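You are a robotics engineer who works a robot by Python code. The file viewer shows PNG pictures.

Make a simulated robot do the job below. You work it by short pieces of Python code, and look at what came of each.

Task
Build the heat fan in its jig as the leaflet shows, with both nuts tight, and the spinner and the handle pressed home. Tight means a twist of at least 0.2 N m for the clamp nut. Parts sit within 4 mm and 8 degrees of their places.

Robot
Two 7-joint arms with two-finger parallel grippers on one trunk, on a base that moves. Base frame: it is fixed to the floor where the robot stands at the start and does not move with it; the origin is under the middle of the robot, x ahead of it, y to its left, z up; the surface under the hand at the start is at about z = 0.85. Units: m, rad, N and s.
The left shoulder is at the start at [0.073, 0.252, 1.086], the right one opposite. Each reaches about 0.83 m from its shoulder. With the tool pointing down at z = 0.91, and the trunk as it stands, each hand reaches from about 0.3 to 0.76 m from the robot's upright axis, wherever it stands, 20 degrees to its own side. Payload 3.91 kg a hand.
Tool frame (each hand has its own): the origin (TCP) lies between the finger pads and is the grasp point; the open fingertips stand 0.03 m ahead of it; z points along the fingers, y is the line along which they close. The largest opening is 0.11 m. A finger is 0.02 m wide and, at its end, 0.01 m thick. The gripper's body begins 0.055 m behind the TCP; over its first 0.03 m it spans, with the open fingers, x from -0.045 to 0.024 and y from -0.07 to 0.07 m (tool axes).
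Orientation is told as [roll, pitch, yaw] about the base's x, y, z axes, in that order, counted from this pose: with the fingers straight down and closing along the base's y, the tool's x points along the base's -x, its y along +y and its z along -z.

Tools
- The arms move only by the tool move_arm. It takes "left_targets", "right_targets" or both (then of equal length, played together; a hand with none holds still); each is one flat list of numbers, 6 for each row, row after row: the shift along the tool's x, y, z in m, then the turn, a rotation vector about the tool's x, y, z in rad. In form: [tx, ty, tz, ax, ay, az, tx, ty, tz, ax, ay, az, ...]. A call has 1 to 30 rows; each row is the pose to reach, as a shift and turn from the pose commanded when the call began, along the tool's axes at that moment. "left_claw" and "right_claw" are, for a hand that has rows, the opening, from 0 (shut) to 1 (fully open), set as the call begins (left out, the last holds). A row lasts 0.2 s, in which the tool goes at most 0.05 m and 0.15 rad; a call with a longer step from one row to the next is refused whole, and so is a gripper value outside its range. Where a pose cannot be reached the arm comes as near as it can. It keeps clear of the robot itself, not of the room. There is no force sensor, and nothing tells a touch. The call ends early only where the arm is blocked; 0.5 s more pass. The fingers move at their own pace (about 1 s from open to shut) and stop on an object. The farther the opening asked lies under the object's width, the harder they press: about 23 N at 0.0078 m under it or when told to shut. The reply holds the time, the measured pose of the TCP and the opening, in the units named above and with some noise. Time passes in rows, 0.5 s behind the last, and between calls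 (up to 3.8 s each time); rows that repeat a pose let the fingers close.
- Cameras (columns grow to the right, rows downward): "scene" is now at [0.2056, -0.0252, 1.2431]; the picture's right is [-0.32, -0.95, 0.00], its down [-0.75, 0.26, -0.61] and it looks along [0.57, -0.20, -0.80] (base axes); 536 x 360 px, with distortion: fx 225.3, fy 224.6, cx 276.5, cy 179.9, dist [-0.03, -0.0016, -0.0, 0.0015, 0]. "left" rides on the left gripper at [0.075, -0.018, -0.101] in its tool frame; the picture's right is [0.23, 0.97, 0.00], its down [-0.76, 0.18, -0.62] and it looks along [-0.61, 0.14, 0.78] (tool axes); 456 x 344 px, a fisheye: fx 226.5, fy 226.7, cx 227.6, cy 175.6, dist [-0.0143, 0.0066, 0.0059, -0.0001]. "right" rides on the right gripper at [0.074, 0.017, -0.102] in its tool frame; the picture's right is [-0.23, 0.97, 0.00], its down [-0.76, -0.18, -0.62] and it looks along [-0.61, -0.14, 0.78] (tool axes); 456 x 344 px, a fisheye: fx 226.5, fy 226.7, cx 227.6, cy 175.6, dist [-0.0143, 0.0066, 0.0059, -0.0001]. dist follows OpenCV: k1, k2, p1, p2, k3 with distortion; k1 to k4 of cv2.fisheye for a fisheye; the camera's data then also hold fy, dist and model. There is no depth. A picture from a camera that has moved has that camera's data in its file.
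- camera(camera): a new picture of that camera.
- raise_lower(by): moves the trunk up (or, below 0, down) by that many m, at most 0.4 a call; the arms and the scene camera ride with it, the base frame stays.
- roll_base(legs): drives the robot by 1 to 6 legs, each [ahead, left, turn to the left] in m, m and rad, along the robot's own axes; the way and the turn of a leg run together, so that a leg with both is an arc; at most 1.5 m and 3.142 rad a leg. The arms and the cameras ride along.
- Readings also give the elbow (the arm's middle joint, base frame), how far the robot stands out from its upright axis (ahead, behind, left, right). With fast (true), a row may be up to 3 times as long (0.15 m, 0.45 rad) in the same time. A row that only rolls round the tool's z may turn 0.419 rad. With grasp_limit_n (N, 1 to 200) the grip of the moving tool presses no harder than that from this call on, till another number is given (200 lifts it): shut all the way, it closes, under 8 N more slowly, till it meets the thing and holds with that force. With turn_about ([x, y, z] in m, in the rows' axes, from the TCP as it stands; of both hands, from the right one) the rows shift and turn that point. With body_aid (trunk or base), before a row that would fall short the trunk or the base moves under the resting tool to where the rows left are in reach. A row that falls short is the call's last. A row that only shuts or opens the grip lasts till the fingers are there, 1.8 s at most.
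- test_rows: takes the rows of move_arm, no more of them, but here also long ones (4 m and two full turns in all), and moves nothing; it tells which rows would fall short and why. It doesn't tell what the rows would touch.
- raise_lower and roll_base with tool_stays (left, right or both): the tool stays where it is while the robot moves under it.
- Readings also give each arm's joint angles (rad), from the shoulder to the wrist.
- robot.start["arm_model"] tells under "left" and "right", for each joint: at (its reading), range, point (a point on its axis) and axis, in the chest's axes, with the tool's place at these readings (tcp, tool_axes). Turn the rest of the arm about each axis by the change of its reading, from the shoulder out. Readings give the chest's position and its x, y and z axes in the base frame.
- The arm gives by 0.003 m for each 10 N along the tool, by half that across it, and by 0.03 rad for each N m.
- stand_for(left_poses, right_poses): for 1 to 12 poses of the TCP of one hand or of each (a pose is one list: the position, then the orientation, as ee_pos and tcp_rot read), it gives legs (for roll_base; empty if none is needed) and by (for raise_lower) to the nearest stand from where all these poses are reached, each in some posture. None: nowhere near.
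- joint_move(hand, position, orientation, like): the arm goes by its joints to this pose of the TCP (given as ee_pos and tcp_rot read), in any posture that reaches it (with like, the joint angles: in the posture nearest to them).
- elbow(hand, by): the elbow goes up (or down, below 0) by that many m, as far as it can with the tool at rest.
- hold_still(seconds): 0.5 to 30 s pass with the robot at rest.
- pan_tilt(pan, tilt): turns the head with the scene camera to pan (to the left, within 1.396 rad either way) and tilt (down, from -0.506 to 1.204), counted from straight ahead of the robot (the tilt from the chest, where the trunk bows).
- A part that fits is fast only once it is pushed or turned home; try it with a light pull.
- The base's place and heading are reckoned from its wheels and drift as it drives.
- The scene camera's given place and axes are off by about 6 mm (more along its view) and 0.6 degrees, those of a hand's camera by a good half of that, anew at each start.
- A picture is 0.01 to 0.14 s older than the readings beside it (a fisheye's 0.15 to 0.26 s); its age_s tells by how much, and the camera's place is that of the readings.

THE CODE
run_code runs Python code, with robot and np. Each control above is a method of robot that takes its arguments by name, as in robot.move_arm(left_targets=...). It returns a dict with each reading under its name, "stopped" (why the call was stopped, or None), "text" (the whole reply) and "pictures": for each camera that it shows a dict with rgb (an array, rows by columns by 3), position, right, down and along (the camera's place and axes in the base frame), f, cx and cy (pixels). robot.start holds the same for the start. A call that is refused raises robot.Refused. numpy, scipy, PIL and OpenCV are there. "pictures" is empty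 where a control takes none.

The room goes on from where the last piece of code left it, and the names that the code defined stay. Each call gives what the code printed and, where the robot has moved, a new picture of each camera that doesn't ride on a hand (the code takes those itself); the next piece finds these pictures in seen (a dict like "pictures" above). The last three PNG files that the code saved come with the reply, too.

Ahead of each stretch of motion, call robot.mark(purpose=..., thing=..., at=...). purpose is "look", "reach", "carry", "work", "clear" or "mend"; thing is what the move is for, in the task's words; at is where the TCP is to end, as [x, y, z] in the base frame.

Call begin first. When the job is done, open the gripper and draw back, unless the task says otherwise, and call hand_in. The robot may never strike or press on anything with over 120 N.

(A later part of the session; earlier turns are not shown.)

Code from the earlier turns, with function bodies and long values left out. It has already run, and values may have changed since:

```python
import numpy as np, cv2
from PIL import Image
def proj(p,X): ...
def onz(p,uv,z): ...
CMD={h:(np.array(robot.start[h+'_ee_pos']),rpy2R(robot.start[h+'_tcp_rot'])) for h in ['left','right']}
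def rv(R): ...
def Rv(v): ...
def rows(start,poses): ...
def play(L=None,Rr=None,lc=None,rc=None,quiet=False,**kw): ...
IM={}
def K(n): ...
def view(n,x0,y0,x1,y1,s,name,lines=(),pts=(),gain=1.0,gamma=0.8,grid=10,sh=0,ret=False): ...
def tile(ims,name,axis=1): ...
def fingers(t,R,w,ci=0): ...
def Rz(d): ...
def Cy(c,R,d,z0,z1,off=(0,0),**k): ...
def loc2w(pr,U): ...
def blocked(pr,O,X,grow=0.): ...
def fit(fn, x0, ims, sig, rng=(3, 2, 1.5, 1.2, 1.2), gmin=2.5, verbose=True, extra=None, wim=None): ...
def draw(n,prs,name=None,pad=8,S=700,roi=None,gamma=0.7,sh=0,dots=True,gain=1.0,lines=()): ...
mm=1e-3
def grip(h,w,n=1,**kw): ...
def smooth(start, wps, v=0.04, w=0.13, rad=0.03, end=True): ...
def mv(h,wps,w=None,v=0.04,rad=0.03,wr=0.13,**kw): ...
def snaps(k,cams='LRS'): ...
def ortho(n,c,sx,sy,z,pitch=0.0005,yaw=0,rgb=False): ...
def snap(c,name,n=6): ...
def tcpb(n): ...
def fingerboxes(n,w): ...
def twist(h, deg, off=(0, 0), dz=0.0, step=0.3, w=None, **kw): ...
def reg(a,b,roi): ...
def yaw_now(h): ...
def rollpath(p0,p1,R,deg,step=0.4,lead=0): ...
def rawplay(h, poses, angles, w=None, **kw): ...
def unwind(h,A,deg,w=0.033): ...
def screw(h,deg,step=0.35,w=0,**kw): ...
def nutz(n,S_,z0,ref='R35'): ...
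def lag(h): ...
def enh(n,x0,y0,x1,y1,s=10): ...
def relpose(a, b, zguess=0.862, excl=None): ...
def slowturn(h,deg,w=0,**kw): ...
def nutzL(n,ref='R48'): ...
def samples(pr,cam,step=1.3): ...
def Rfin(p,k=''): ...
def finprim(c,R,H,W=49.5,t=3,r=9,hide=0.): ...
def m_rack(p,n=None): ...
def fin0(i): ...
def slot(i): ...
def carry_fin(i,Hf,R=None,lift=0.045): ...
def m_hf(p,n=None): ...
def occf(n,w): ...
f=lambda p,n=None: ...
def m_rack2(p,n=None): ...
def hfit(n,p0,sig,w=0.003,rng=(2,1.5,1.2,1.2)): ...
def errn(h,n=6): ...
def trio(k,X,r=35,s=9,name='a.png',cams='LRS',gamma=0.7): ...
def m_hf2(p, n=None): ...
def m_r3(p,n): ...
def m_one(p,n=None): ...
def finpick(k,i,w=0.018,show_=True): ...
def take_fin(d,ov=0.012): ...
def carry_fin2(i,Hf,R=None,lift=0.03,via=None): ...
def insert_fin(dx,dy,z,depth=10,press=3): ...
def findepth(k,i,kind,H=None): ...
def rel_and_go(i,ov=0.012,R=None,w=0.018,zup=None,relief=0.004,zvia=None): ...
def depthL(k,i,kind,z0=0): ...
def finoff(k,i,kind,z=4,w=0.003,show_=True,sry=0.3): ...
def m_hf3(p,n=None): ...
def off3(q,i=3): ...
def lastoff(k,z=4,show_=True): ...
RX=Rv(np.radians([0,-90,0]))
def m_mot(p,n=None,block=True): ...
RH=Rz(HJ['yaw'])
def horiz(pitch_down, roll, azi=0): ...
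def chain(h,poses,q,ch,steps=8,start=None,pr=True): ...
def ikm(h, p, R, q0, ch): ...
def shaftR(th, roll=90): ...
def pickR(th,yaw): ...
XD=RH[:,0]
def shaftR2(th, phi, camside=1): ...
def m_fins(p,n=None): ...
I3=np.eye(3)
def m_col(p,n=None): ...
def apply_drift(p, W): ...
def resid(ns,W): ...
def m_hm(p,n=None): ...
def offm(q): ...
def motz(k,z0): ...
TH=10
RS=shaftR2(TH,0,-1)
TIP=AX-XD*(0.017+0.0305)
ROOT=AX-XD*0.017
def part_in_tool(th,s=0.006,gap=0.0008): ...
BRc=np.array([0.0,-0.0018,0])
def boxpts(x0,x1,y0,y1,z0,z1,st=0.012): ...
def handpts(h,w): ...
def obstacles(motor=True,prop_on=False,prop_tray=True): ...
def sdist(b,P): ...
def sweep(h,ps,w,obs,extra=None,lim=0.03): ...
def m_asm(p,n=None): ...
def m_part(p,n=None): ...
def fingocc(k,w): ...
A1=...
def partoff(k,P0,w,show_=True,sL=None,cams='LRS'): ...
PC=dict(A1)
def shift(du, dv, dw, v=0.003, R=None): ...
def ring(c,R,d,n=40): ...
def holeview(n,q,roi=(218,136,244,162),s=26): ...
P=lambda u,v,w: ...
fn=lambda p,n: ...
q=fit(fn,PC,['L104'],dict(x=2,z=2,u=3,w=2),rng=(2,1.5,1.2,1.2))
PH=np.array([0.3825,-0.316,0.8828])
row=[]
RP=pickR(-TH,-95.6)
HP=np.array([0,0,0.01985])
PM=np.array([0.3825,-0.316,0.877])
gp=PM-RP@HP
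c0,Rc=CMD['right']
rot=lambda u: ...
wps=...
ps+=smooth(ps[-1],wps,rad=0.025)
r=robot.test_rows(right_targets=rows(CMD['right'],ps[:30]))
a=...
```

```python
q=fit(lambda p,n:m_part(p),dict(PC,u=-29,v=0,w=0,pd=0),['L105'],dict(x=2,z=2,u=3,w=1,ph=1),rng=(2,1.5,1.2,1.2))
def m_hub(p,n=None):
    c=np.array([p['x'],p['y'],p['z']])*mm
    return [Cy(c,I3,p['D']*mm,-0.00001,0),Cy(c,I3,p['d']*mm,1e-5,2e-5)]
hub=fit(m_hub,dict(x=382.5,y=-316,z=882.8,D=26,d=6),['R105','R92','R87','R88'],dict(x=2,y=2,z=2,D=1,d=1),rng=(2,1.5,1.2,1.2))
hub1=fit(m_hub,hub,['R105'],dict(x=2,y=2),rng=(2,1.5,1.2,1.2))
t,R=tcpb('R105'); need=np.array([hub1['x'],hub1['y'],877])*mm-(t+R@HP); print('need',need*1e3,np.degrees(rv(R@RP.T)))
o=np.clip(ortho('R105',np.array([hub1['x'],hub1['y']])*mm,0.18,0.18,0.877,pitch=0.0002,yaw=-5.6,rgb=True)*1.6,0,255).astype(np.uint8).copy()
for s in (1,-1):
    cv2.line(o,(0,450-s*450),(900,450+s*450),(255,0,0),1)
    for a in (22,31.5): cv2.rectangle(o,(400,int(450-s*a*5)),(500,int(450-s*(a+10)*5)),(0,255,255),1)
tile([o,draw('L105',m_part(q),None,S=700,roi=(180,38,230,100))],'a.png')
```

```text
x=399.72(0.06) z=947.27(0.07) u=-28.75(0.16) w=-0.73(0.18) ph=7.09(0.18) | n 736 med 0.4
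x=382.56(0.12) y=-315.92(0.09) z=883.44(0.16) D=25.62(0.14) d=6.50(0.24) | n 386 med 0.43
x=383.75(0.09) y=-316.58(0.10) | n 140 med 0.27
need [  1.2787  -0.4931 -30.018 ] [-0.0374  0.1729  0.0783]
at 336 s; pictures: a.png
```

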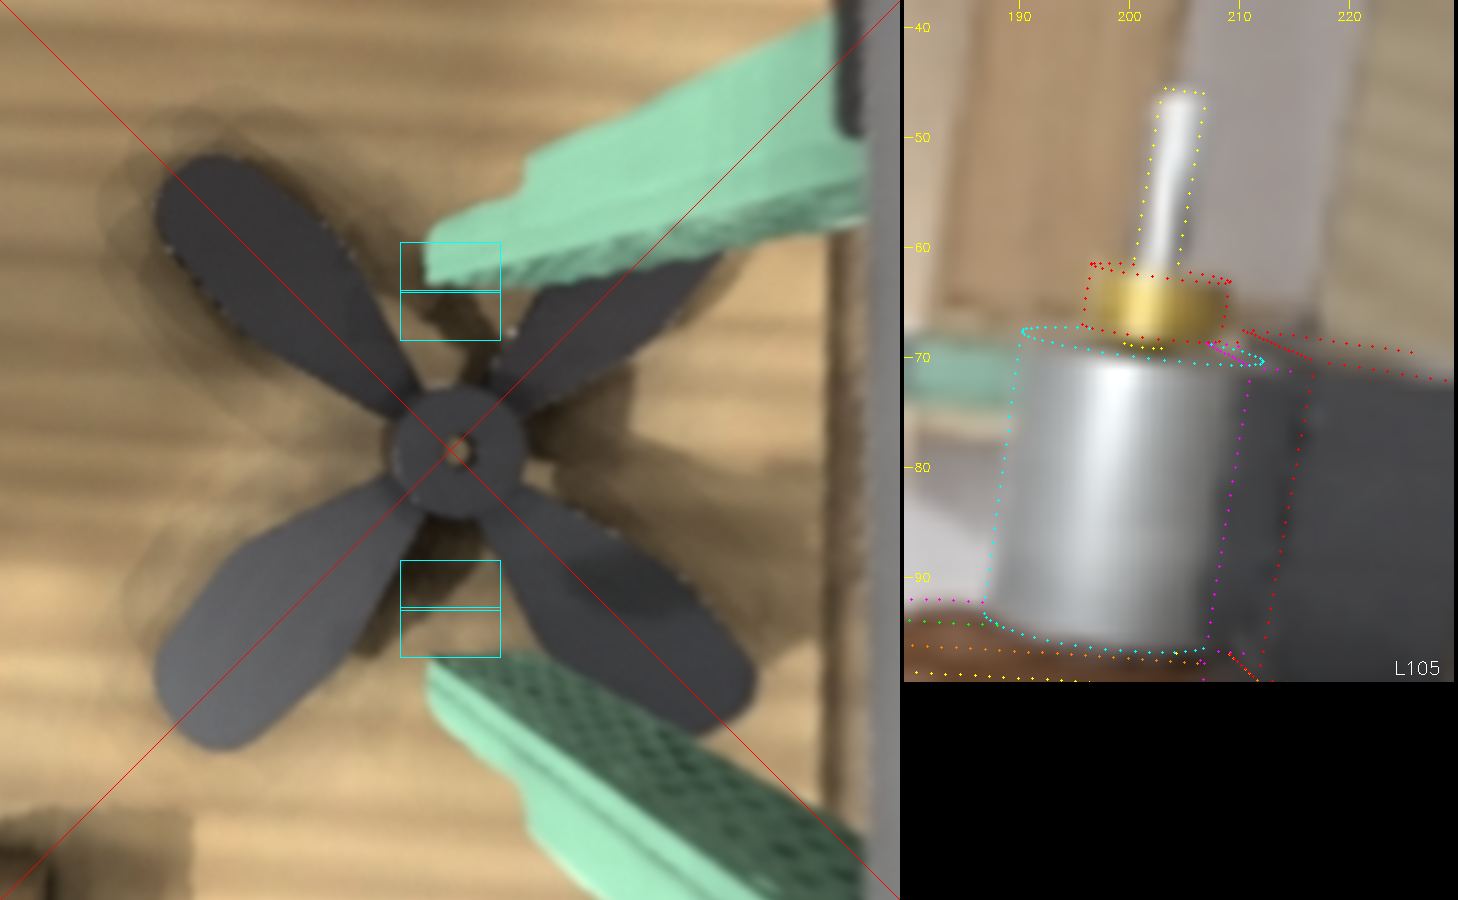

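```python
c0,Rc=CMD['right']
g=c0+[0.0010,-0.0004,-0.030]
mv('right',[(g+[0,0,0.016],Rc,0.012),(g,Rc,0.008)],rad=0.003)
grip('right',0.018,1)
snaps(106,'RS')
n='R106'; t,R=tcpb(n)
hub2=fit(m_hub,hub1,[n],dict(x=2,y=2),rng=(3,2,1.5,1.2))
print('hub top in tool',R.T@(np.array([hub2['x'],hub2['y'],hub2['z']])*mm-t)*1e3)
tile([view(n,130,50,330,240,4,None,ret=True,gamma=0.6,grid=20),draw(n,m_hub(hub2),None,S=760,roi=(190,125,280,205),gamma=0.55)],'a.png')
```

```text
right t 337.4 pos [ 0.3817 -0.3205  0.8965] err mm [-1.5 -2.5 -0. ] rot err [-0.001   0.0051  0.0014] open 0.0624 q [2.26, 0.82, -1.943, 1.381, -1.251, 1.267, -0.991] 
right t 342.6 pos [ 0.3817 -0.3205  0.8968] err mm [-1.5 -2.5  0.3] rot err [-0.0012  0.0031  0.0011] open 0.0409 q [2.26, 0.82, -1.943, 1.381, -1.251, 1.267, -0.99] 
x=382.29(0.13) y=-316.70(0.14) | n 60 med 0.41
hub top in tool [ 1.082   0.9239 14.0543]
at 349 s; pictures: scene, a.png
```

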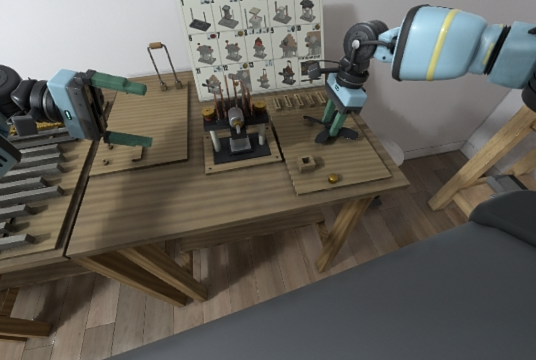

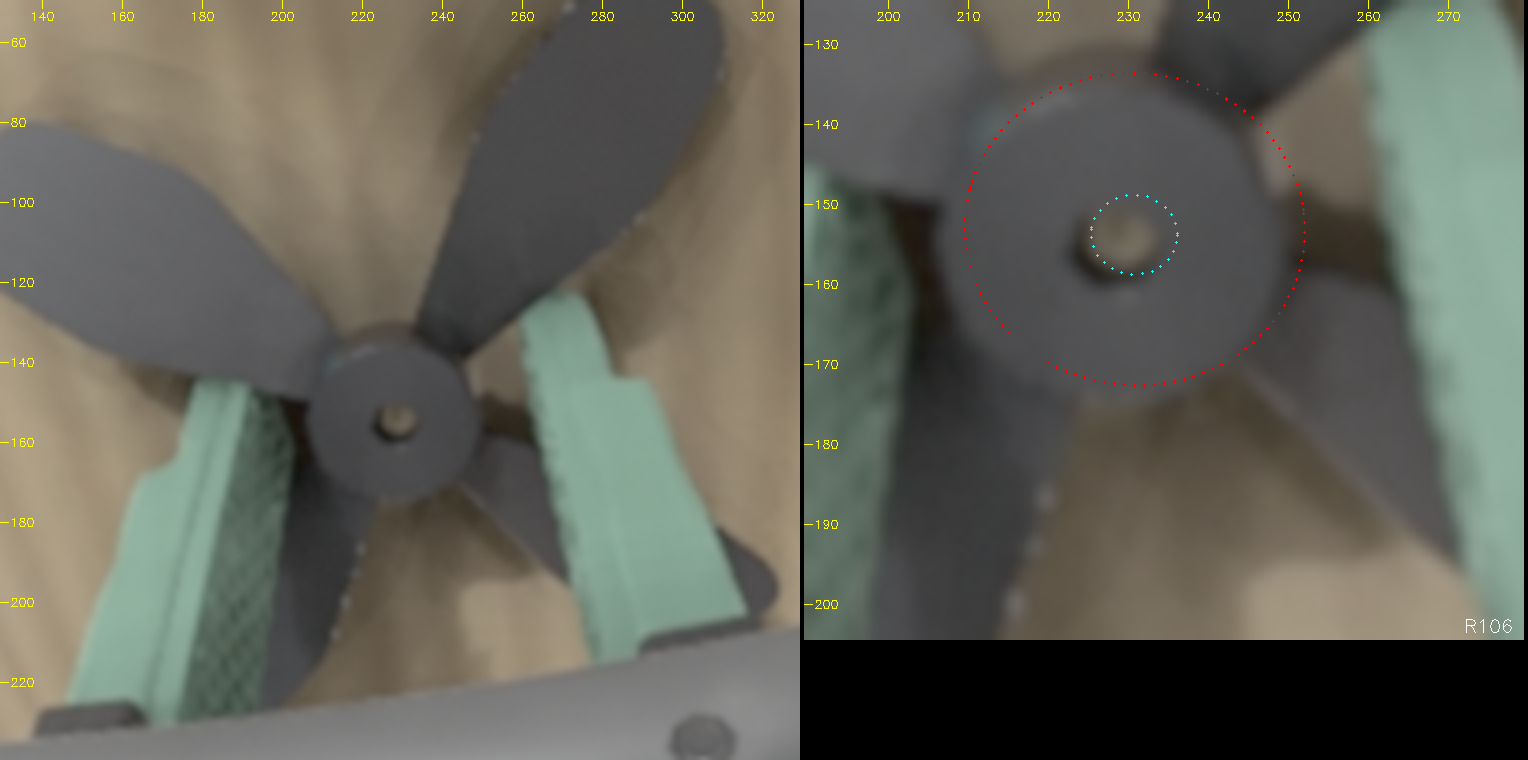

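```python
X=onz(K('R106'),np.array([228.0,155.3]),0.8834)
hub2=fit(m_hub,dict(hub1,x=X[0]*1e3,y=X[1]*1e3),['R106'],dict(x=2,y=2),rng=(1.5,1.2))
t,R=tcpb('R106'); Hh=R.T@(np.array([hub2['x'],hub2['y'],hub2['z']])*mm-t); print('hub top in tool',Hh*1e3)
c0,Rc=CMD['right']
robot.mark(purpose='carry',thing='propeller',at=[float(v) for v in ROOT-XD*0.018-RS@Hh])
mv('right',[(c0+[0,0,0.014],Rc,0.006),(c0+[0,0,0.04],Rc,0.015)],rad=0.002)
snaps(107)
tile([view('R106',130,50,330,240,4,None,ret=True,gamma=0.6,grid=20),view('R107',130,50,330,240,4,None,ret=True,gamma=0.6,grid=20)],'a.png')
```

```text
x=380.24(0.07) y=-317.12(0.09) | n 148 med 0.32
hub top in tool [ 0.4814 -1.0774 13.9576]
right t 350.9 pos [ 0.3838 -0.3198  0.9362] err mm [ 0.6 -1.8 -0.3] rot err [-0.0012  0.0031  0.0011] open 0.0408 q [2.318, 0.826, -1.911, 1.382, -1.234, 1.347, -0.979]
at 360 s; pictures: scene, a.png
```

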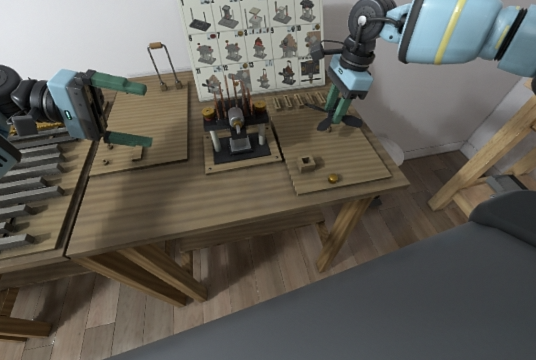

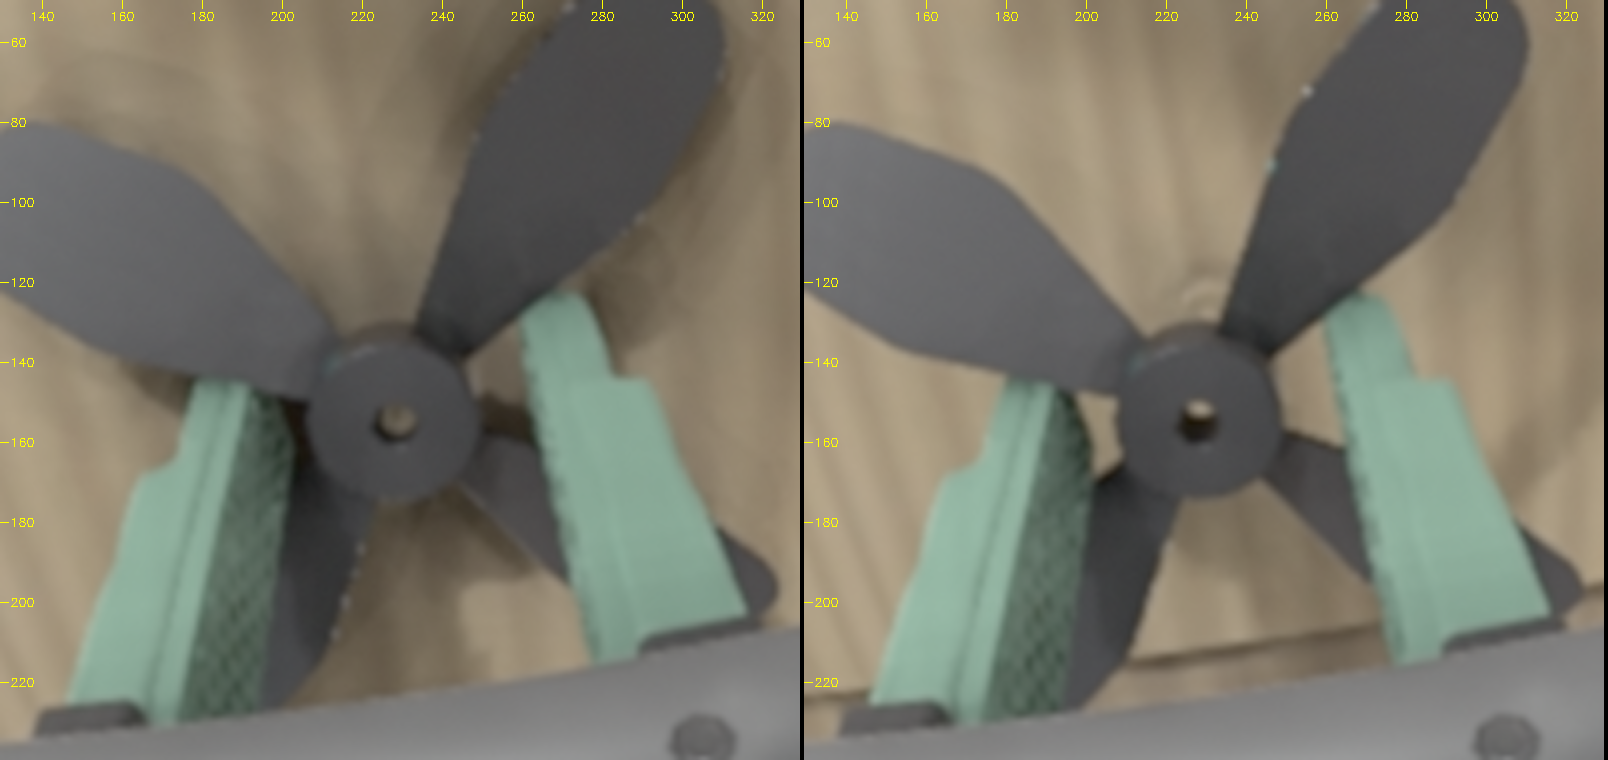

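```python
dT=np.array([-np.sin(np.radians(TH)),0,np.cos(np.radians(TH))]); eT=np.array([np.cos(np.radians(TH)),0,np.sin(np.radians(TH))])
HU=Hh+dT*0.012      # hub underside in the tool
pts=[]
for a in np.radians([45,135,225,315]):
    for r_ in np.linspace(0.013,0.082,10):
        for s in (-1,1):
            for z in (-0.007,0.007): pts.append(Hh+dT*(0.006+z)+eT*(r_*np.cos(a)-s*0.013*np.sin(a))+np.array([0,1,0])*(r_*np.sin(a)+s*0.013*np.cos(a)))
pts=np.array(pts)
BRS=RH@np.array([-0.0004,-0.0018,0.0008])
ts=TIP-XD*0.007-RS@HU-BRS
c0,Rc=CMD['right']; rot=lambda u:Rc@Rv(rv(Rc.T@RS)*u)
wps=[(c0+[-0.01,0.005,0.04],rot(0.05)),([0.30,-0.245,1.005],rot(0.55)),(ts-XD*0.02+[0,-0.06,0.005],rot(0.92)),(ts-XD*0.014,RS,0.02),(ts,RS,0.008)]
ps=smooth(CMD['right'],wps,rad=0.025)
sweep('right',ps,0.041,obstacles(prop_tray=False),extra=pts,lim=0.04)
r=robot.test_rows(right_targets=rows(CMD['right'],ps[:30])); print(r['text'])
```

```text
23 rows; fingers-shaft 14 mm (row 18), part-shaft 15 mm (row 22), part-boss 25 mm (row 14), part-head 29 mm (row 11), fingers-motor 32 mm (row 22), part-block 32 mm (row 13), fingers-boss 32 mm (row 22), part-motor 33 mm (row 14)
every row is in reach
at 363 s; pictures: scene
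```

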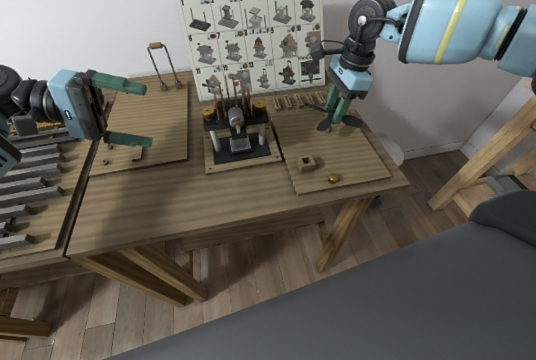

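```python
play(Rr=ps)
def snaps2(k,cams='LRS',n=2):
    for c in cams: snap({'L':'left','R':'right','S':'scene'}[c],c+str(k),n)
snaps2(108)
tile([IM[c+'108']['rgb'].astype(np.uint8) for c in 'LR'],'a.png')
trio(108,TIP,r=35,s=9,name='b.png',gamma=0.6);
```

```text
right t 369.7 pos [ 0.2736 -0.0602  0.9897] err mm [ 0.1 -2.1 -0.1] rot err [-0.0011  0.0014  0.0079] open 0.0407 q [2.576, 0.028, -2.265, 2.276, -2.562, 1.831, -0.623]
at 374 s; pictures: scene, a.png, b.png
```

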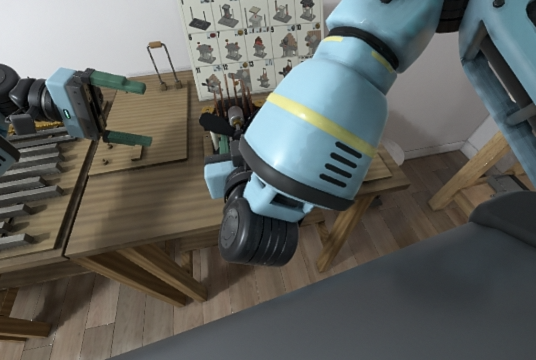

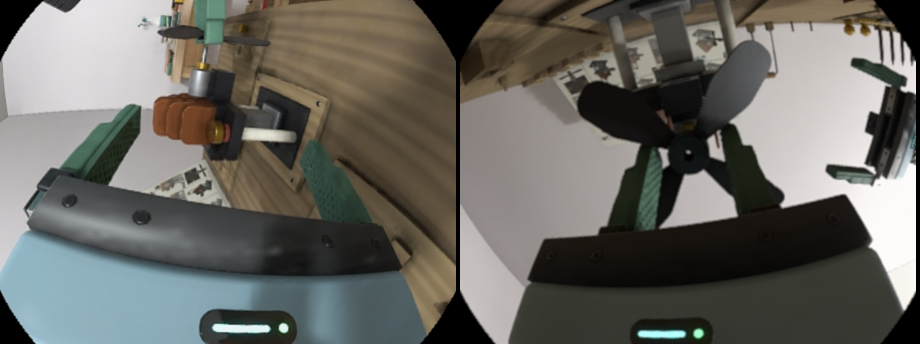

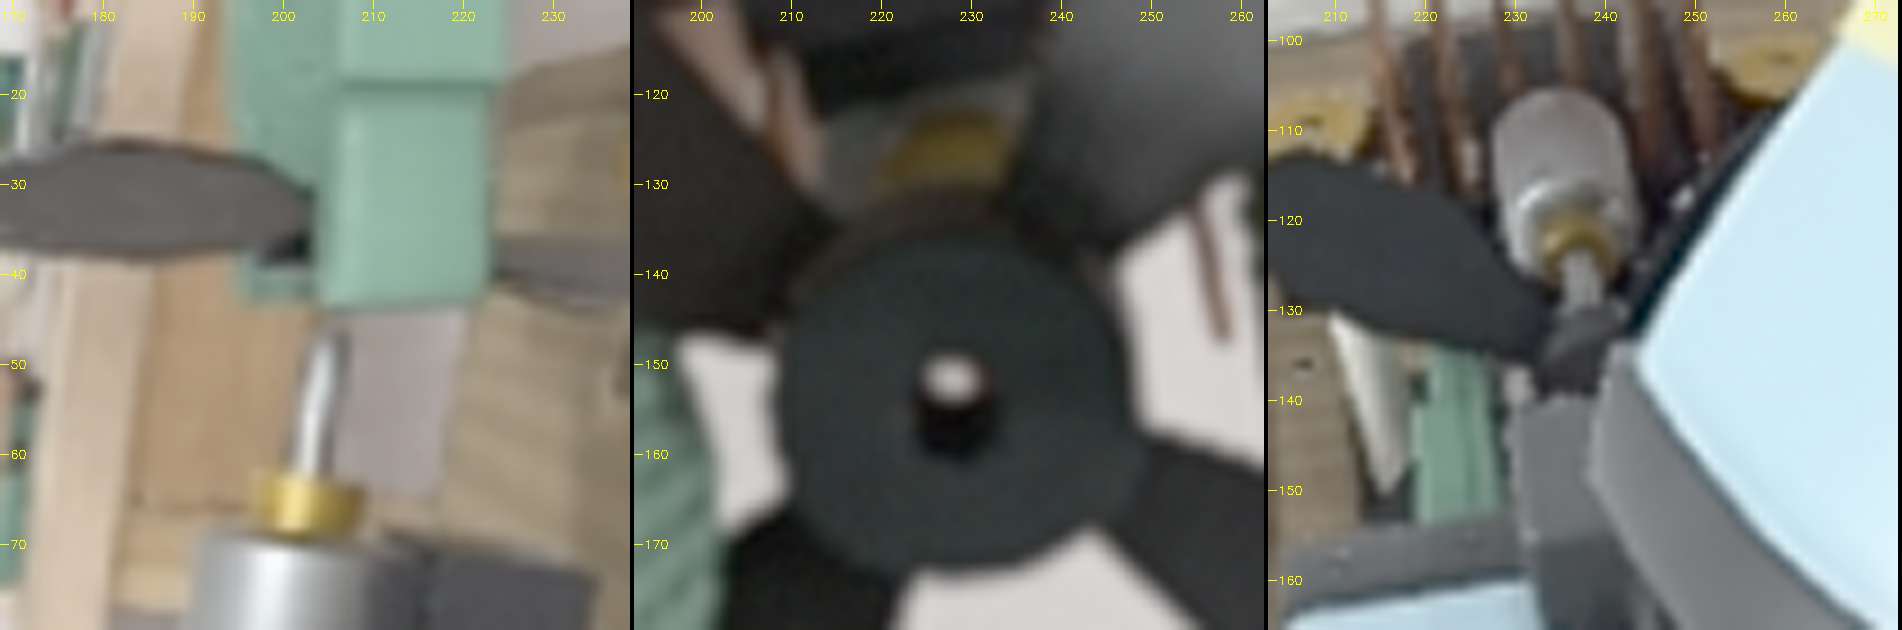

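```python
_samples1=samples if '_samples1' not in globals() else _samples1
_loc1=loc2w if '_loc1' not in globals() else _loc1
_blk1=blocked if '_blk1' not in globals() else _blk1
def bladeW(sh,r):
    w=np.interp(r,[12,30,sh['rk'],sh['r3']],[sh['w1'],sh['w15'],sh['w2'],sh['w3']])/2
    u=np.clip((r-sh['r3'])/(sh['R']-sh['r3']),0,1); return w*(1-u**2.4)**(1/2.4)
def blade_xy(sh,t,s):
    # t in 0..1 along the straight part, 1..2 round the tip
    ph=np.clip(t-1,0,1)*np.pi/2; e=2/2.4
    r=np.where(t<=1,12+t*(sh['r3']-12),sh['r3']+(sh['R']-sh['r3'])*np.sin(ph)**e)
    w=np.where(t<=1,bladeW(sh,np.minimum(r,sh['r3'])),sh['w3']/2*np.abs(np.cos(ph))**e)
    return np.stack([r,s*w,0*r],1)*mm
def samples(pr,cam,step=1.3):
    if pr['t']!='blade': return _samples1(pr,cam,step)
    t=np.r_[np.linspace(0.06,1,36),np.linspace(1.08,1.92,10)]
    U=np.concatenate([np.stack([t,s+0*t,0*t],1) for s in (1,-1)]); return U,np.tile([1.,0,0],(len(U),1))
def loc2w(pr,U):
    if pr['t']!='blade': return _loc1(pr,U)
    return pr['c']+blade_xy(pr['sh'],U[:,0],U[:,1])@pr['R'].T
def blocked(pr,O,X,grow=0.):
    if pr['t']!='blade': return _blk1(pr,O,X,grow)
    o=(O-pr['c'])@pr['R']; d=(X-O)@pr['R']; a=-o[2]/np.where(np.abs(d[:,2])<1e-12,1e-12,d[:,2]); P=(o+d*a[:,None])*1e3
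    return (a>0)&((1-a)*np.linalg.norm(d,axis=1)>0.001)&(P[:,0]>12)&(P[:,0]<pr['sh']['R'])&(np.abs(P[:,1])<bladeW(pr['sh'],P[:,0])+0.5)
def prop_prims(c,R,p):
    # c: middle of the hub's outer (upper) face, R's z: outward (up)
    o=[Cy(c,R,p['hD']*mm,-p['hh']*mm,0,w=1.5),Cy(c,R,p['hd2']*mm,1e-5,1.1e-5,w=1.5)]
    for k in range(4): o.append(dict(t='blade',c=c-R[:,2]*p['bz']*mm,R=R@Rz(p['ang']+90*k)@Rv(np.radians([p['beta'],0,0])),sh=p,h=np.ones(3)))
    return o
def m_prop0(p,n): 
    o=prop_prims(np.array([p['px'+n],p['py'+n],p['pz']])*mm,I3,p)
    return o+(fingocc(int(n[1:]),IM[n]['open']+0.002) if n[0]=='R' else [])
ns=['R105','R92','R87','R88','S98']
SH=dict(pz=883.4,hD=26,hh=12,hd2=6.2,bz=6,ang=39.4,beta=-25,rk=47,r3=66,R=80,w1=9,w15=20,w2=28,w3=28)
for n in ns: SH['px'+n]=382.6; SH['py'+n]=-316
SH['pxR105']=383.7; SH['pyR105']=-316.6
for b in (25,-25):
    SH['beta']=b
    s1=fit(m_prop0,SH,ns,dict(hD=1,hh=2,hd2=0.5,bz=2,ang=2,beta=8,rk=4,r3=3,R=3,w1=3,w15=3,w2=3,w3=3,**{k+n:1 for n in ns for k in ('px','py')}),rng=(4,3,2,1.5,1.2))
    if b==25: sA=s1
    else: sB=s1
tile([draw('R105',m_prop0(sA,'R105'),None,S=800,gamma=0.6),draw('R105',m_prop0(sB,'R105'),None,S=800,gamma=0.6)],'a.png')
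```

```text
hD=25.56(0.08) hh=10.34(0.24) hd2=4.50(0.18) bz=5.57(0.10) ang=38.55(0.04) beta=19.04(0.22) rk=44.36(0.40) r3=63.46(0.85) R=77.45(0.13) w1=10.93(0.22) w15=21.91(0.14) w2=30.23(0.17) w3=27.71(0.25) pxR105=383.89(0.05) pyR105=-316.42(0.05) pxR92=382.63(0.07) pyR92=-315.83(0.09) pxR87=382.34(0.09) pyR87=-316.34(0.06) pxR88=383.13(0.10) pyR88=-315.86(0.06) pxS98=381.57(0.20) pyS98=-315.12(0.18) | n 2005 med 0.24
hD=25.56(0.08) hh=10.35(0.24) hd2=4.50(0.18) bz=5.57(0.10) ang=38.56(0.04) beta=18.96(0.22) rk=44.36(0.39) r3=63.42(0.87) R=77.46(0.13) w1=10.92(0.22) w15=21.90(0.14) w2=30.23(0.17) w3=27.68(0.25) pxR105=383.89(0.05) pyR105=-316.42(0.05) pxR92=382.63(0.07) pyR92=-315.84(0.09) pxR87=382.34(0.09) pyR87=-316.34(0.06) pxR88=383.13(0.10) pyR88=-315.86(0.06) pxS98=381.57(0.20) pyS98=-315.12(0.18) | n 2007 med 0.24
at 374 s; pictures: a.png
```

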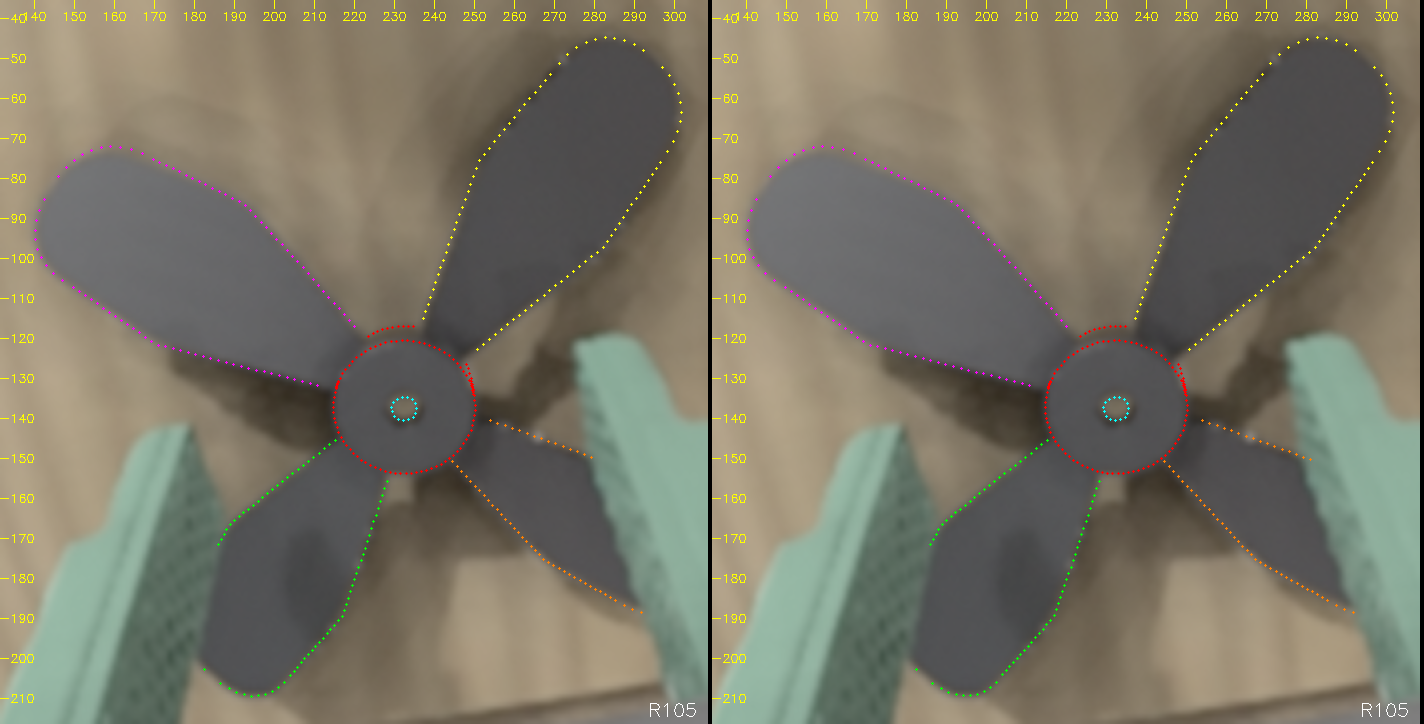

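```python
SH=dict(sA); SH.update(hd2=6.2,hh=11)
def m_pp(p,n):
    q=dict(p); c=n[0]
    for k in 'xyz': q[k]=p[k]+p[k+c]
    o,tip,R=m_asm(q)
    Ra=R@Rv(np.radians([0,p['pry'],p['prz']]))@RX
    cin=tip+R@np.array([-p['u'],p['v'],p['w']])*mm
    pa=prop_prims(cin+Ra[:,2]*SH['hh']*mm,Ra,dict(SH,ang=p['ang']))
    colr=[Cy(tip+R[:,0]*p['cu']*mm,R@RX,0.016,0,0.0065)]
    return pa+colr+o+(fingocc(int(n[1:]),IM['R'+n[1:]]['open']+0.002) if p.get('fing',1) else [])
PP=dict(A1); PP.update(u=8,v=0,w=0,pry=0,prz=0,ang=45,cu=28.6,**{k+c:0. for k in 'xyz' for c in 'LRS'})
SGP=dict(u=3,v=3,w=3,pry=3,prz=3,ang=3,xL=1.5,zL=1.5,xR=1,yR=1.5,zR=1.5,xS=1,yS=1)
def propoff(k,P0,cams='LRS',rng=(4,3,2,1.5,1.2,1.2)):
    q=fit(m_pp,P0,[c+str(k) for c in cams],SGP,rng=rng)
    tile([draw('L%d'%k,m_pp(q,'L%d'%k),None,S=900,roi=(150,10,280,100)),draw('R%d'%k,m_pp(q,'R%d'%k),None,S=900,roi=(115,35,320,235),gamma=0.55)],'a.png'); return q
qp=propoff(108,PP)
```

```text
u=7.56(0.10) v=-0.34(0.09) w=-0.27(0.10) pry=0.68(0.11) prz=1.29(0.10) ang=45.30(0.06) xL=-0.00(0.06) xR=-1.01(0.20) xS=-0.93(0.22) yR=0.46(0.09) yS=0.19(0.07) zL=-0.85(0.07) zR=-1.19(0.08) | n 2336 med 0.39
at 374 s; pictures: a.png
```

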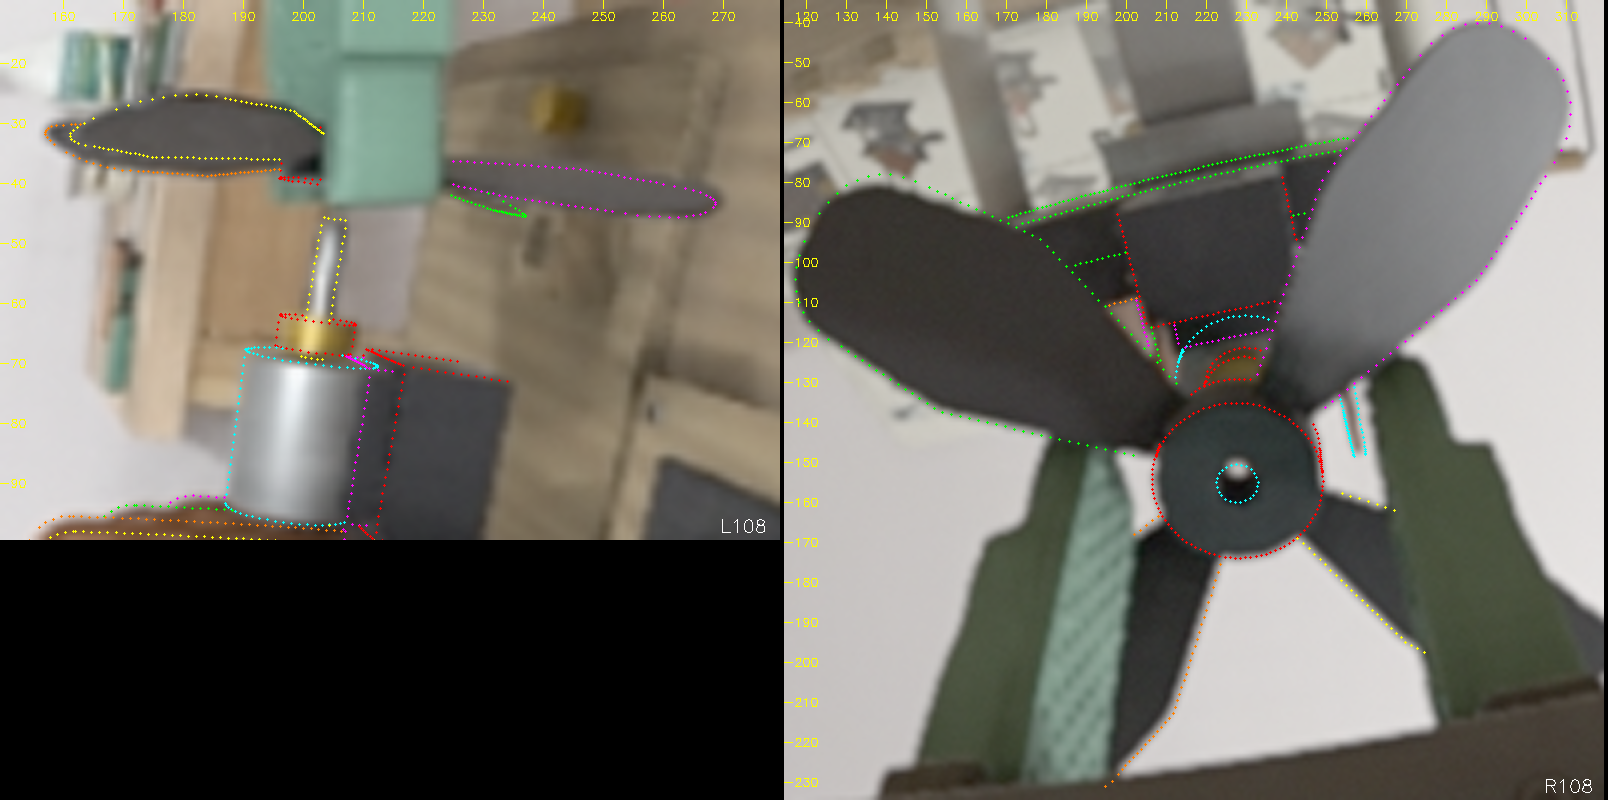

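```python
shift(6.0,0.5,0.1)
snaps2(109)
qp=propoff(109,dict(qp,u=1.6),rng=(2,1.5,1.2,1.2))
o,tip,R=m_asm({**qp,**{k:qp[k]+qp[k+'R'] for k in 'xyz'}})
Image.fromarray(view('R109',215,140,241,166,26,None,ret=True,gamma=0.45,grid=5,lines=[(ring(tip,R,5),4)])).save('b.png')
```

```text
right t 376.8 pos [ 0.2798 -0.0608  0.989 ] err mm [ 0.3 -2.5 -0.9] rot err [-0.0016 -0.0006  0.003 ] open 0.0407 q [2.576, 0.033, -2.274, 2.262, -2.573, 1.813, -0.632] 
u=1.44(0.10) v=-0.25(0.08) w=-0.48(0.09) pry=1.38(0.11) prz=0.42(0.10) ang=44.97(0.06) xL=0.14(0.06) xR=-0.58(0.20) xS=-2.84(0.21) yR=-0.21(0.09) yS=0.36(0.07) zL=-0.89(0.07) zR=-0.86(0.08) | n 2270 med 0.37
at 381 s; pictures: scene, a.png, b.png
```

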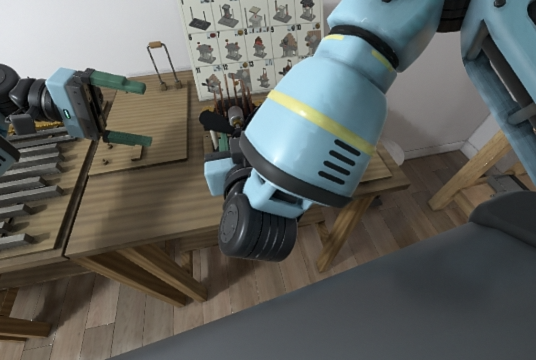

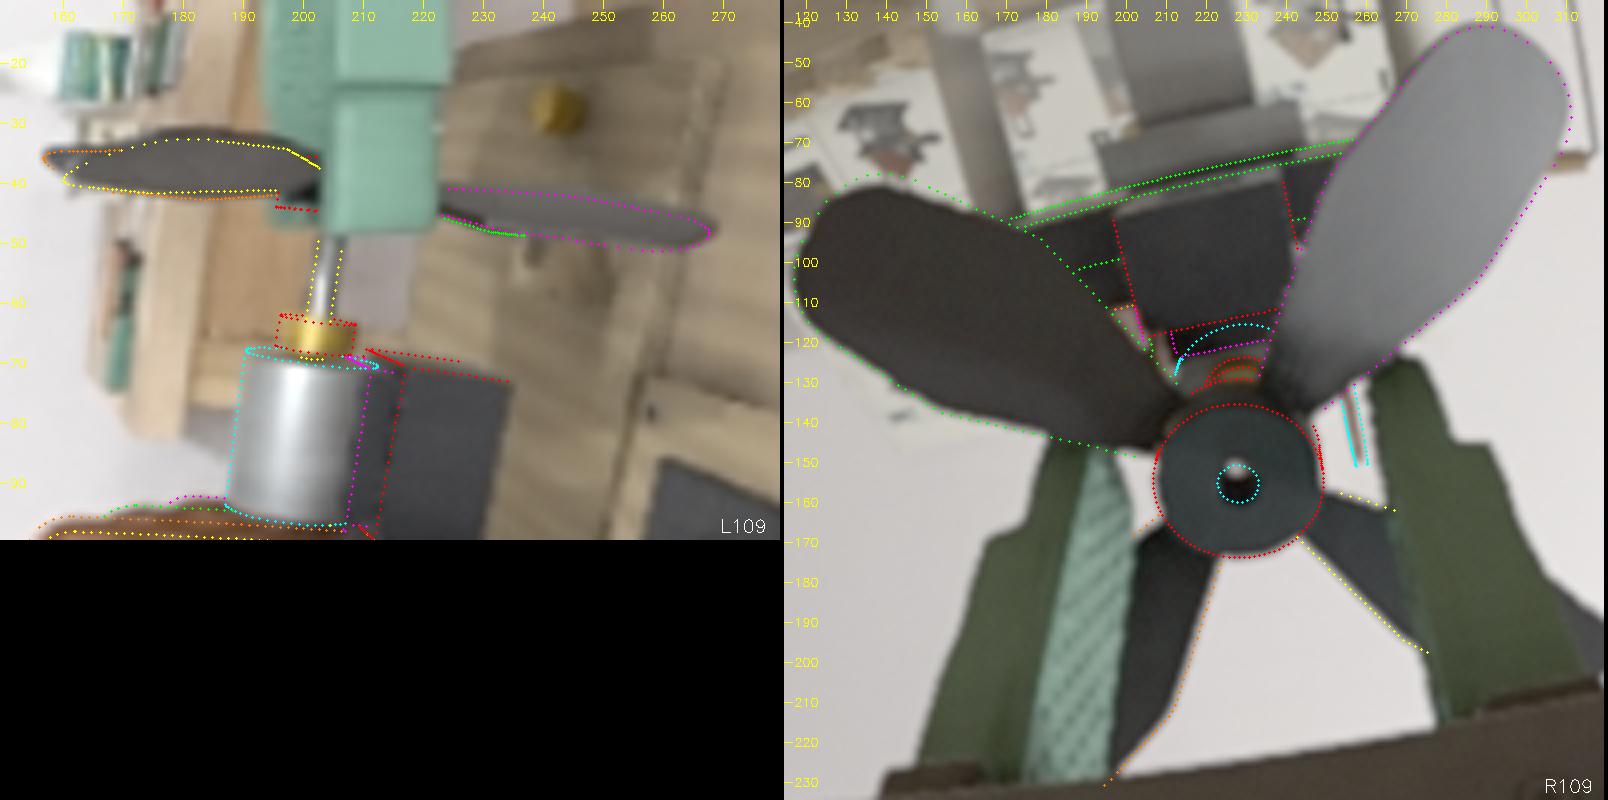

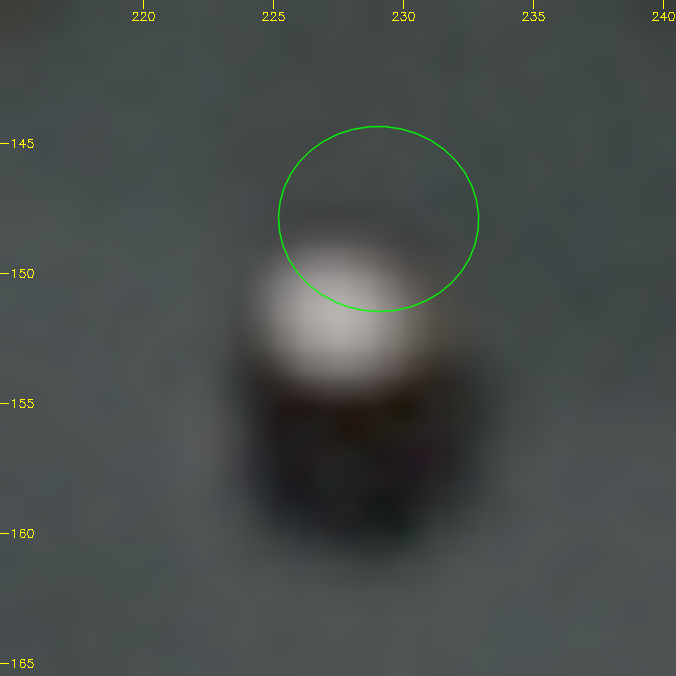

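```python
for n in ('R108','R109'):
    a=IM[n]['rgb'].mean(2); print(n,'bg',a[180:186,232:240].mean()); print(np.round(a[146:158,222:235]).astype(int))
fl=lambda n,q:draw(n,m_pp(q,n),None,S=800,roi=(185,22,235,72),gamma=0.6)
tile([fl('L109',qp),draw('R109',m_pp(qp,'R109'),None,S=800,roi=(200,105,260,180),gamma=0.4)],'a.png')
```

```text
R108 bg 186.19792
[[ 18  18  16  16  15  16  15  16  15  15  15  14  15]
 [ 18  17  17  16  14  15  15  15  14  15  16  14  15]
 [ 17  18  17  14  15  14  15  14  14  14  14  14  14]
 [ 19  18  17  18  27  35  35  30  20  14  13  14  14]
 [ 20  19  18  34  60  80  84  71  43  20  13  14  14]
 [ 19  18  20  46  88 120 132 114  72  30  15  14  14]
 [ 19  17  17  41  85 122 139 126  81  35  16  15  14]
 [ 18  15  11  24  55  84  98  88  56  24  11  12  13]
 [ 19  14   8   8  20  35  41  37  22   8   6   8  12]
 [ 22  16   9   3   4   5   7   6   3   3   4   8  12]
 [ 23  20  10   3   2   2   2   1   2   4   4   8  14]
 [ 23  18   9   3   2   2   2   2   2   3   5   9  16]]
R109 bg 188.17015
[[ 16  16  14  14  15  15  15  15  16  15  15  14  14]
 [ 17  17  16  14  14  14  14  14  16  14  13  14  14]
 [ 18  17  16  14  14  13  13  13  13  14  14  13  14]
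 [ 19  18  17  17  24  29  27  20  14  13  14  14  14]
 [ 19  19  18  31  54  68  63  43  24  16  15  14  14]
 [ 20  18  20  43  79 104 100  72  40  20  15  14  14]
 [ 20  18  17  38  76 106 107  79  44  22  15  15  15]
 [ 19  17  11  22  50  71  75  55  30  14  11  12  14]
 [ 21  15   7   7  18  29  30  22  11   5   6   8  12]
 [ 22  16   7   3   2   4   4   3   2   3   4   7  12]
 [ 24  18   9   2   2   2   1   2   2   3   4   8  14]
 [ 24  18   9   3   2   3   2   2   2   3   4  10  16]]
at 381 s; pictures: a.png
```

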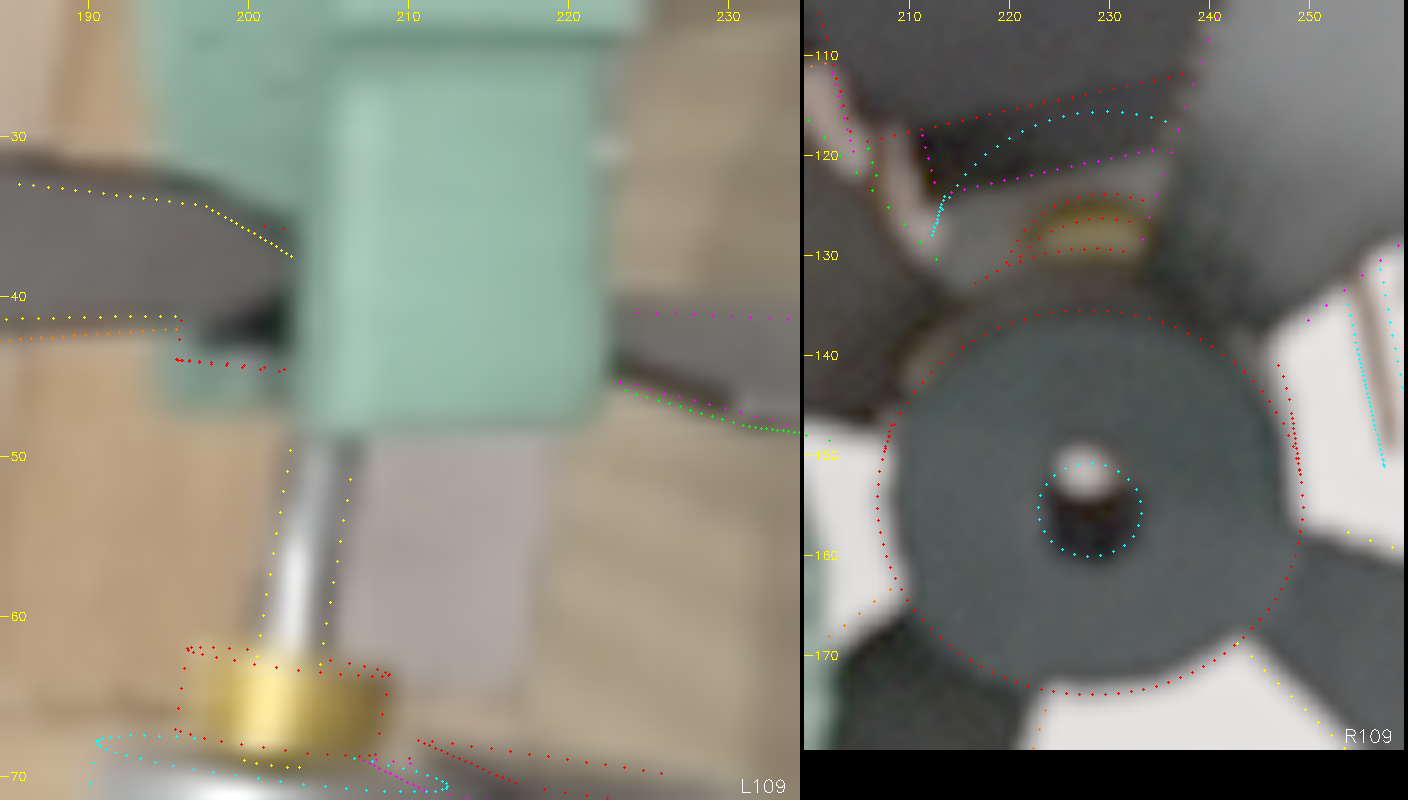

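```python
c0,Rc=CMD['right']; P=lambda u,v,w:(c0+RH@np.array([u,v,w])*mm,Rc)
play(Rr=[P(1.2,0.3,0),P(2.2,0.4,0),P(3.0,0.4,0),P(3.8,0.4,0),P(4.8,0.4,0),P(5.8,0.4,0)])
snaps2(110)
qp=propoff(110,dict(qp,u=-2,pry=0.7,prz=1.0),rng=(3,2,1.5,1.2,1.2))
tile([draw('L110',m_pp(qp,'L110'),None,S=800,roi=(185,22,235,72),gamma=0.6),view('R110',215,140,241,166,26,None,ret=True,gamma=0.45,grid=5)],'b.png')
```

```text
right t 384.4 pos [ 0.2852 -0.0619  0.989 ] err mm [-0.1 -3.3 -0.9] rot err [-0.0014  0.0014  0.003 ] open 0.0405 q [2.58, 0.04, -2.279, 2.246, -2.578, 1.792, -0.641] 
u=-4.91(0.10) v=0.39(0.09) w=0.12(0.10) pry=1.18(0.11) prz=0.88(0.12) ang=45.12(0.06) xL=0.11(0.06) xR=-1.62(0.20) xS=-2.35(0.22) yR=-0.25(0.09) yS=0.26(0.08) zL=-0.86(0.07) zR=-1.17(0.08) | n 2159 med 0.37
at 389 s; pictures: scene, a.png, b.png
```

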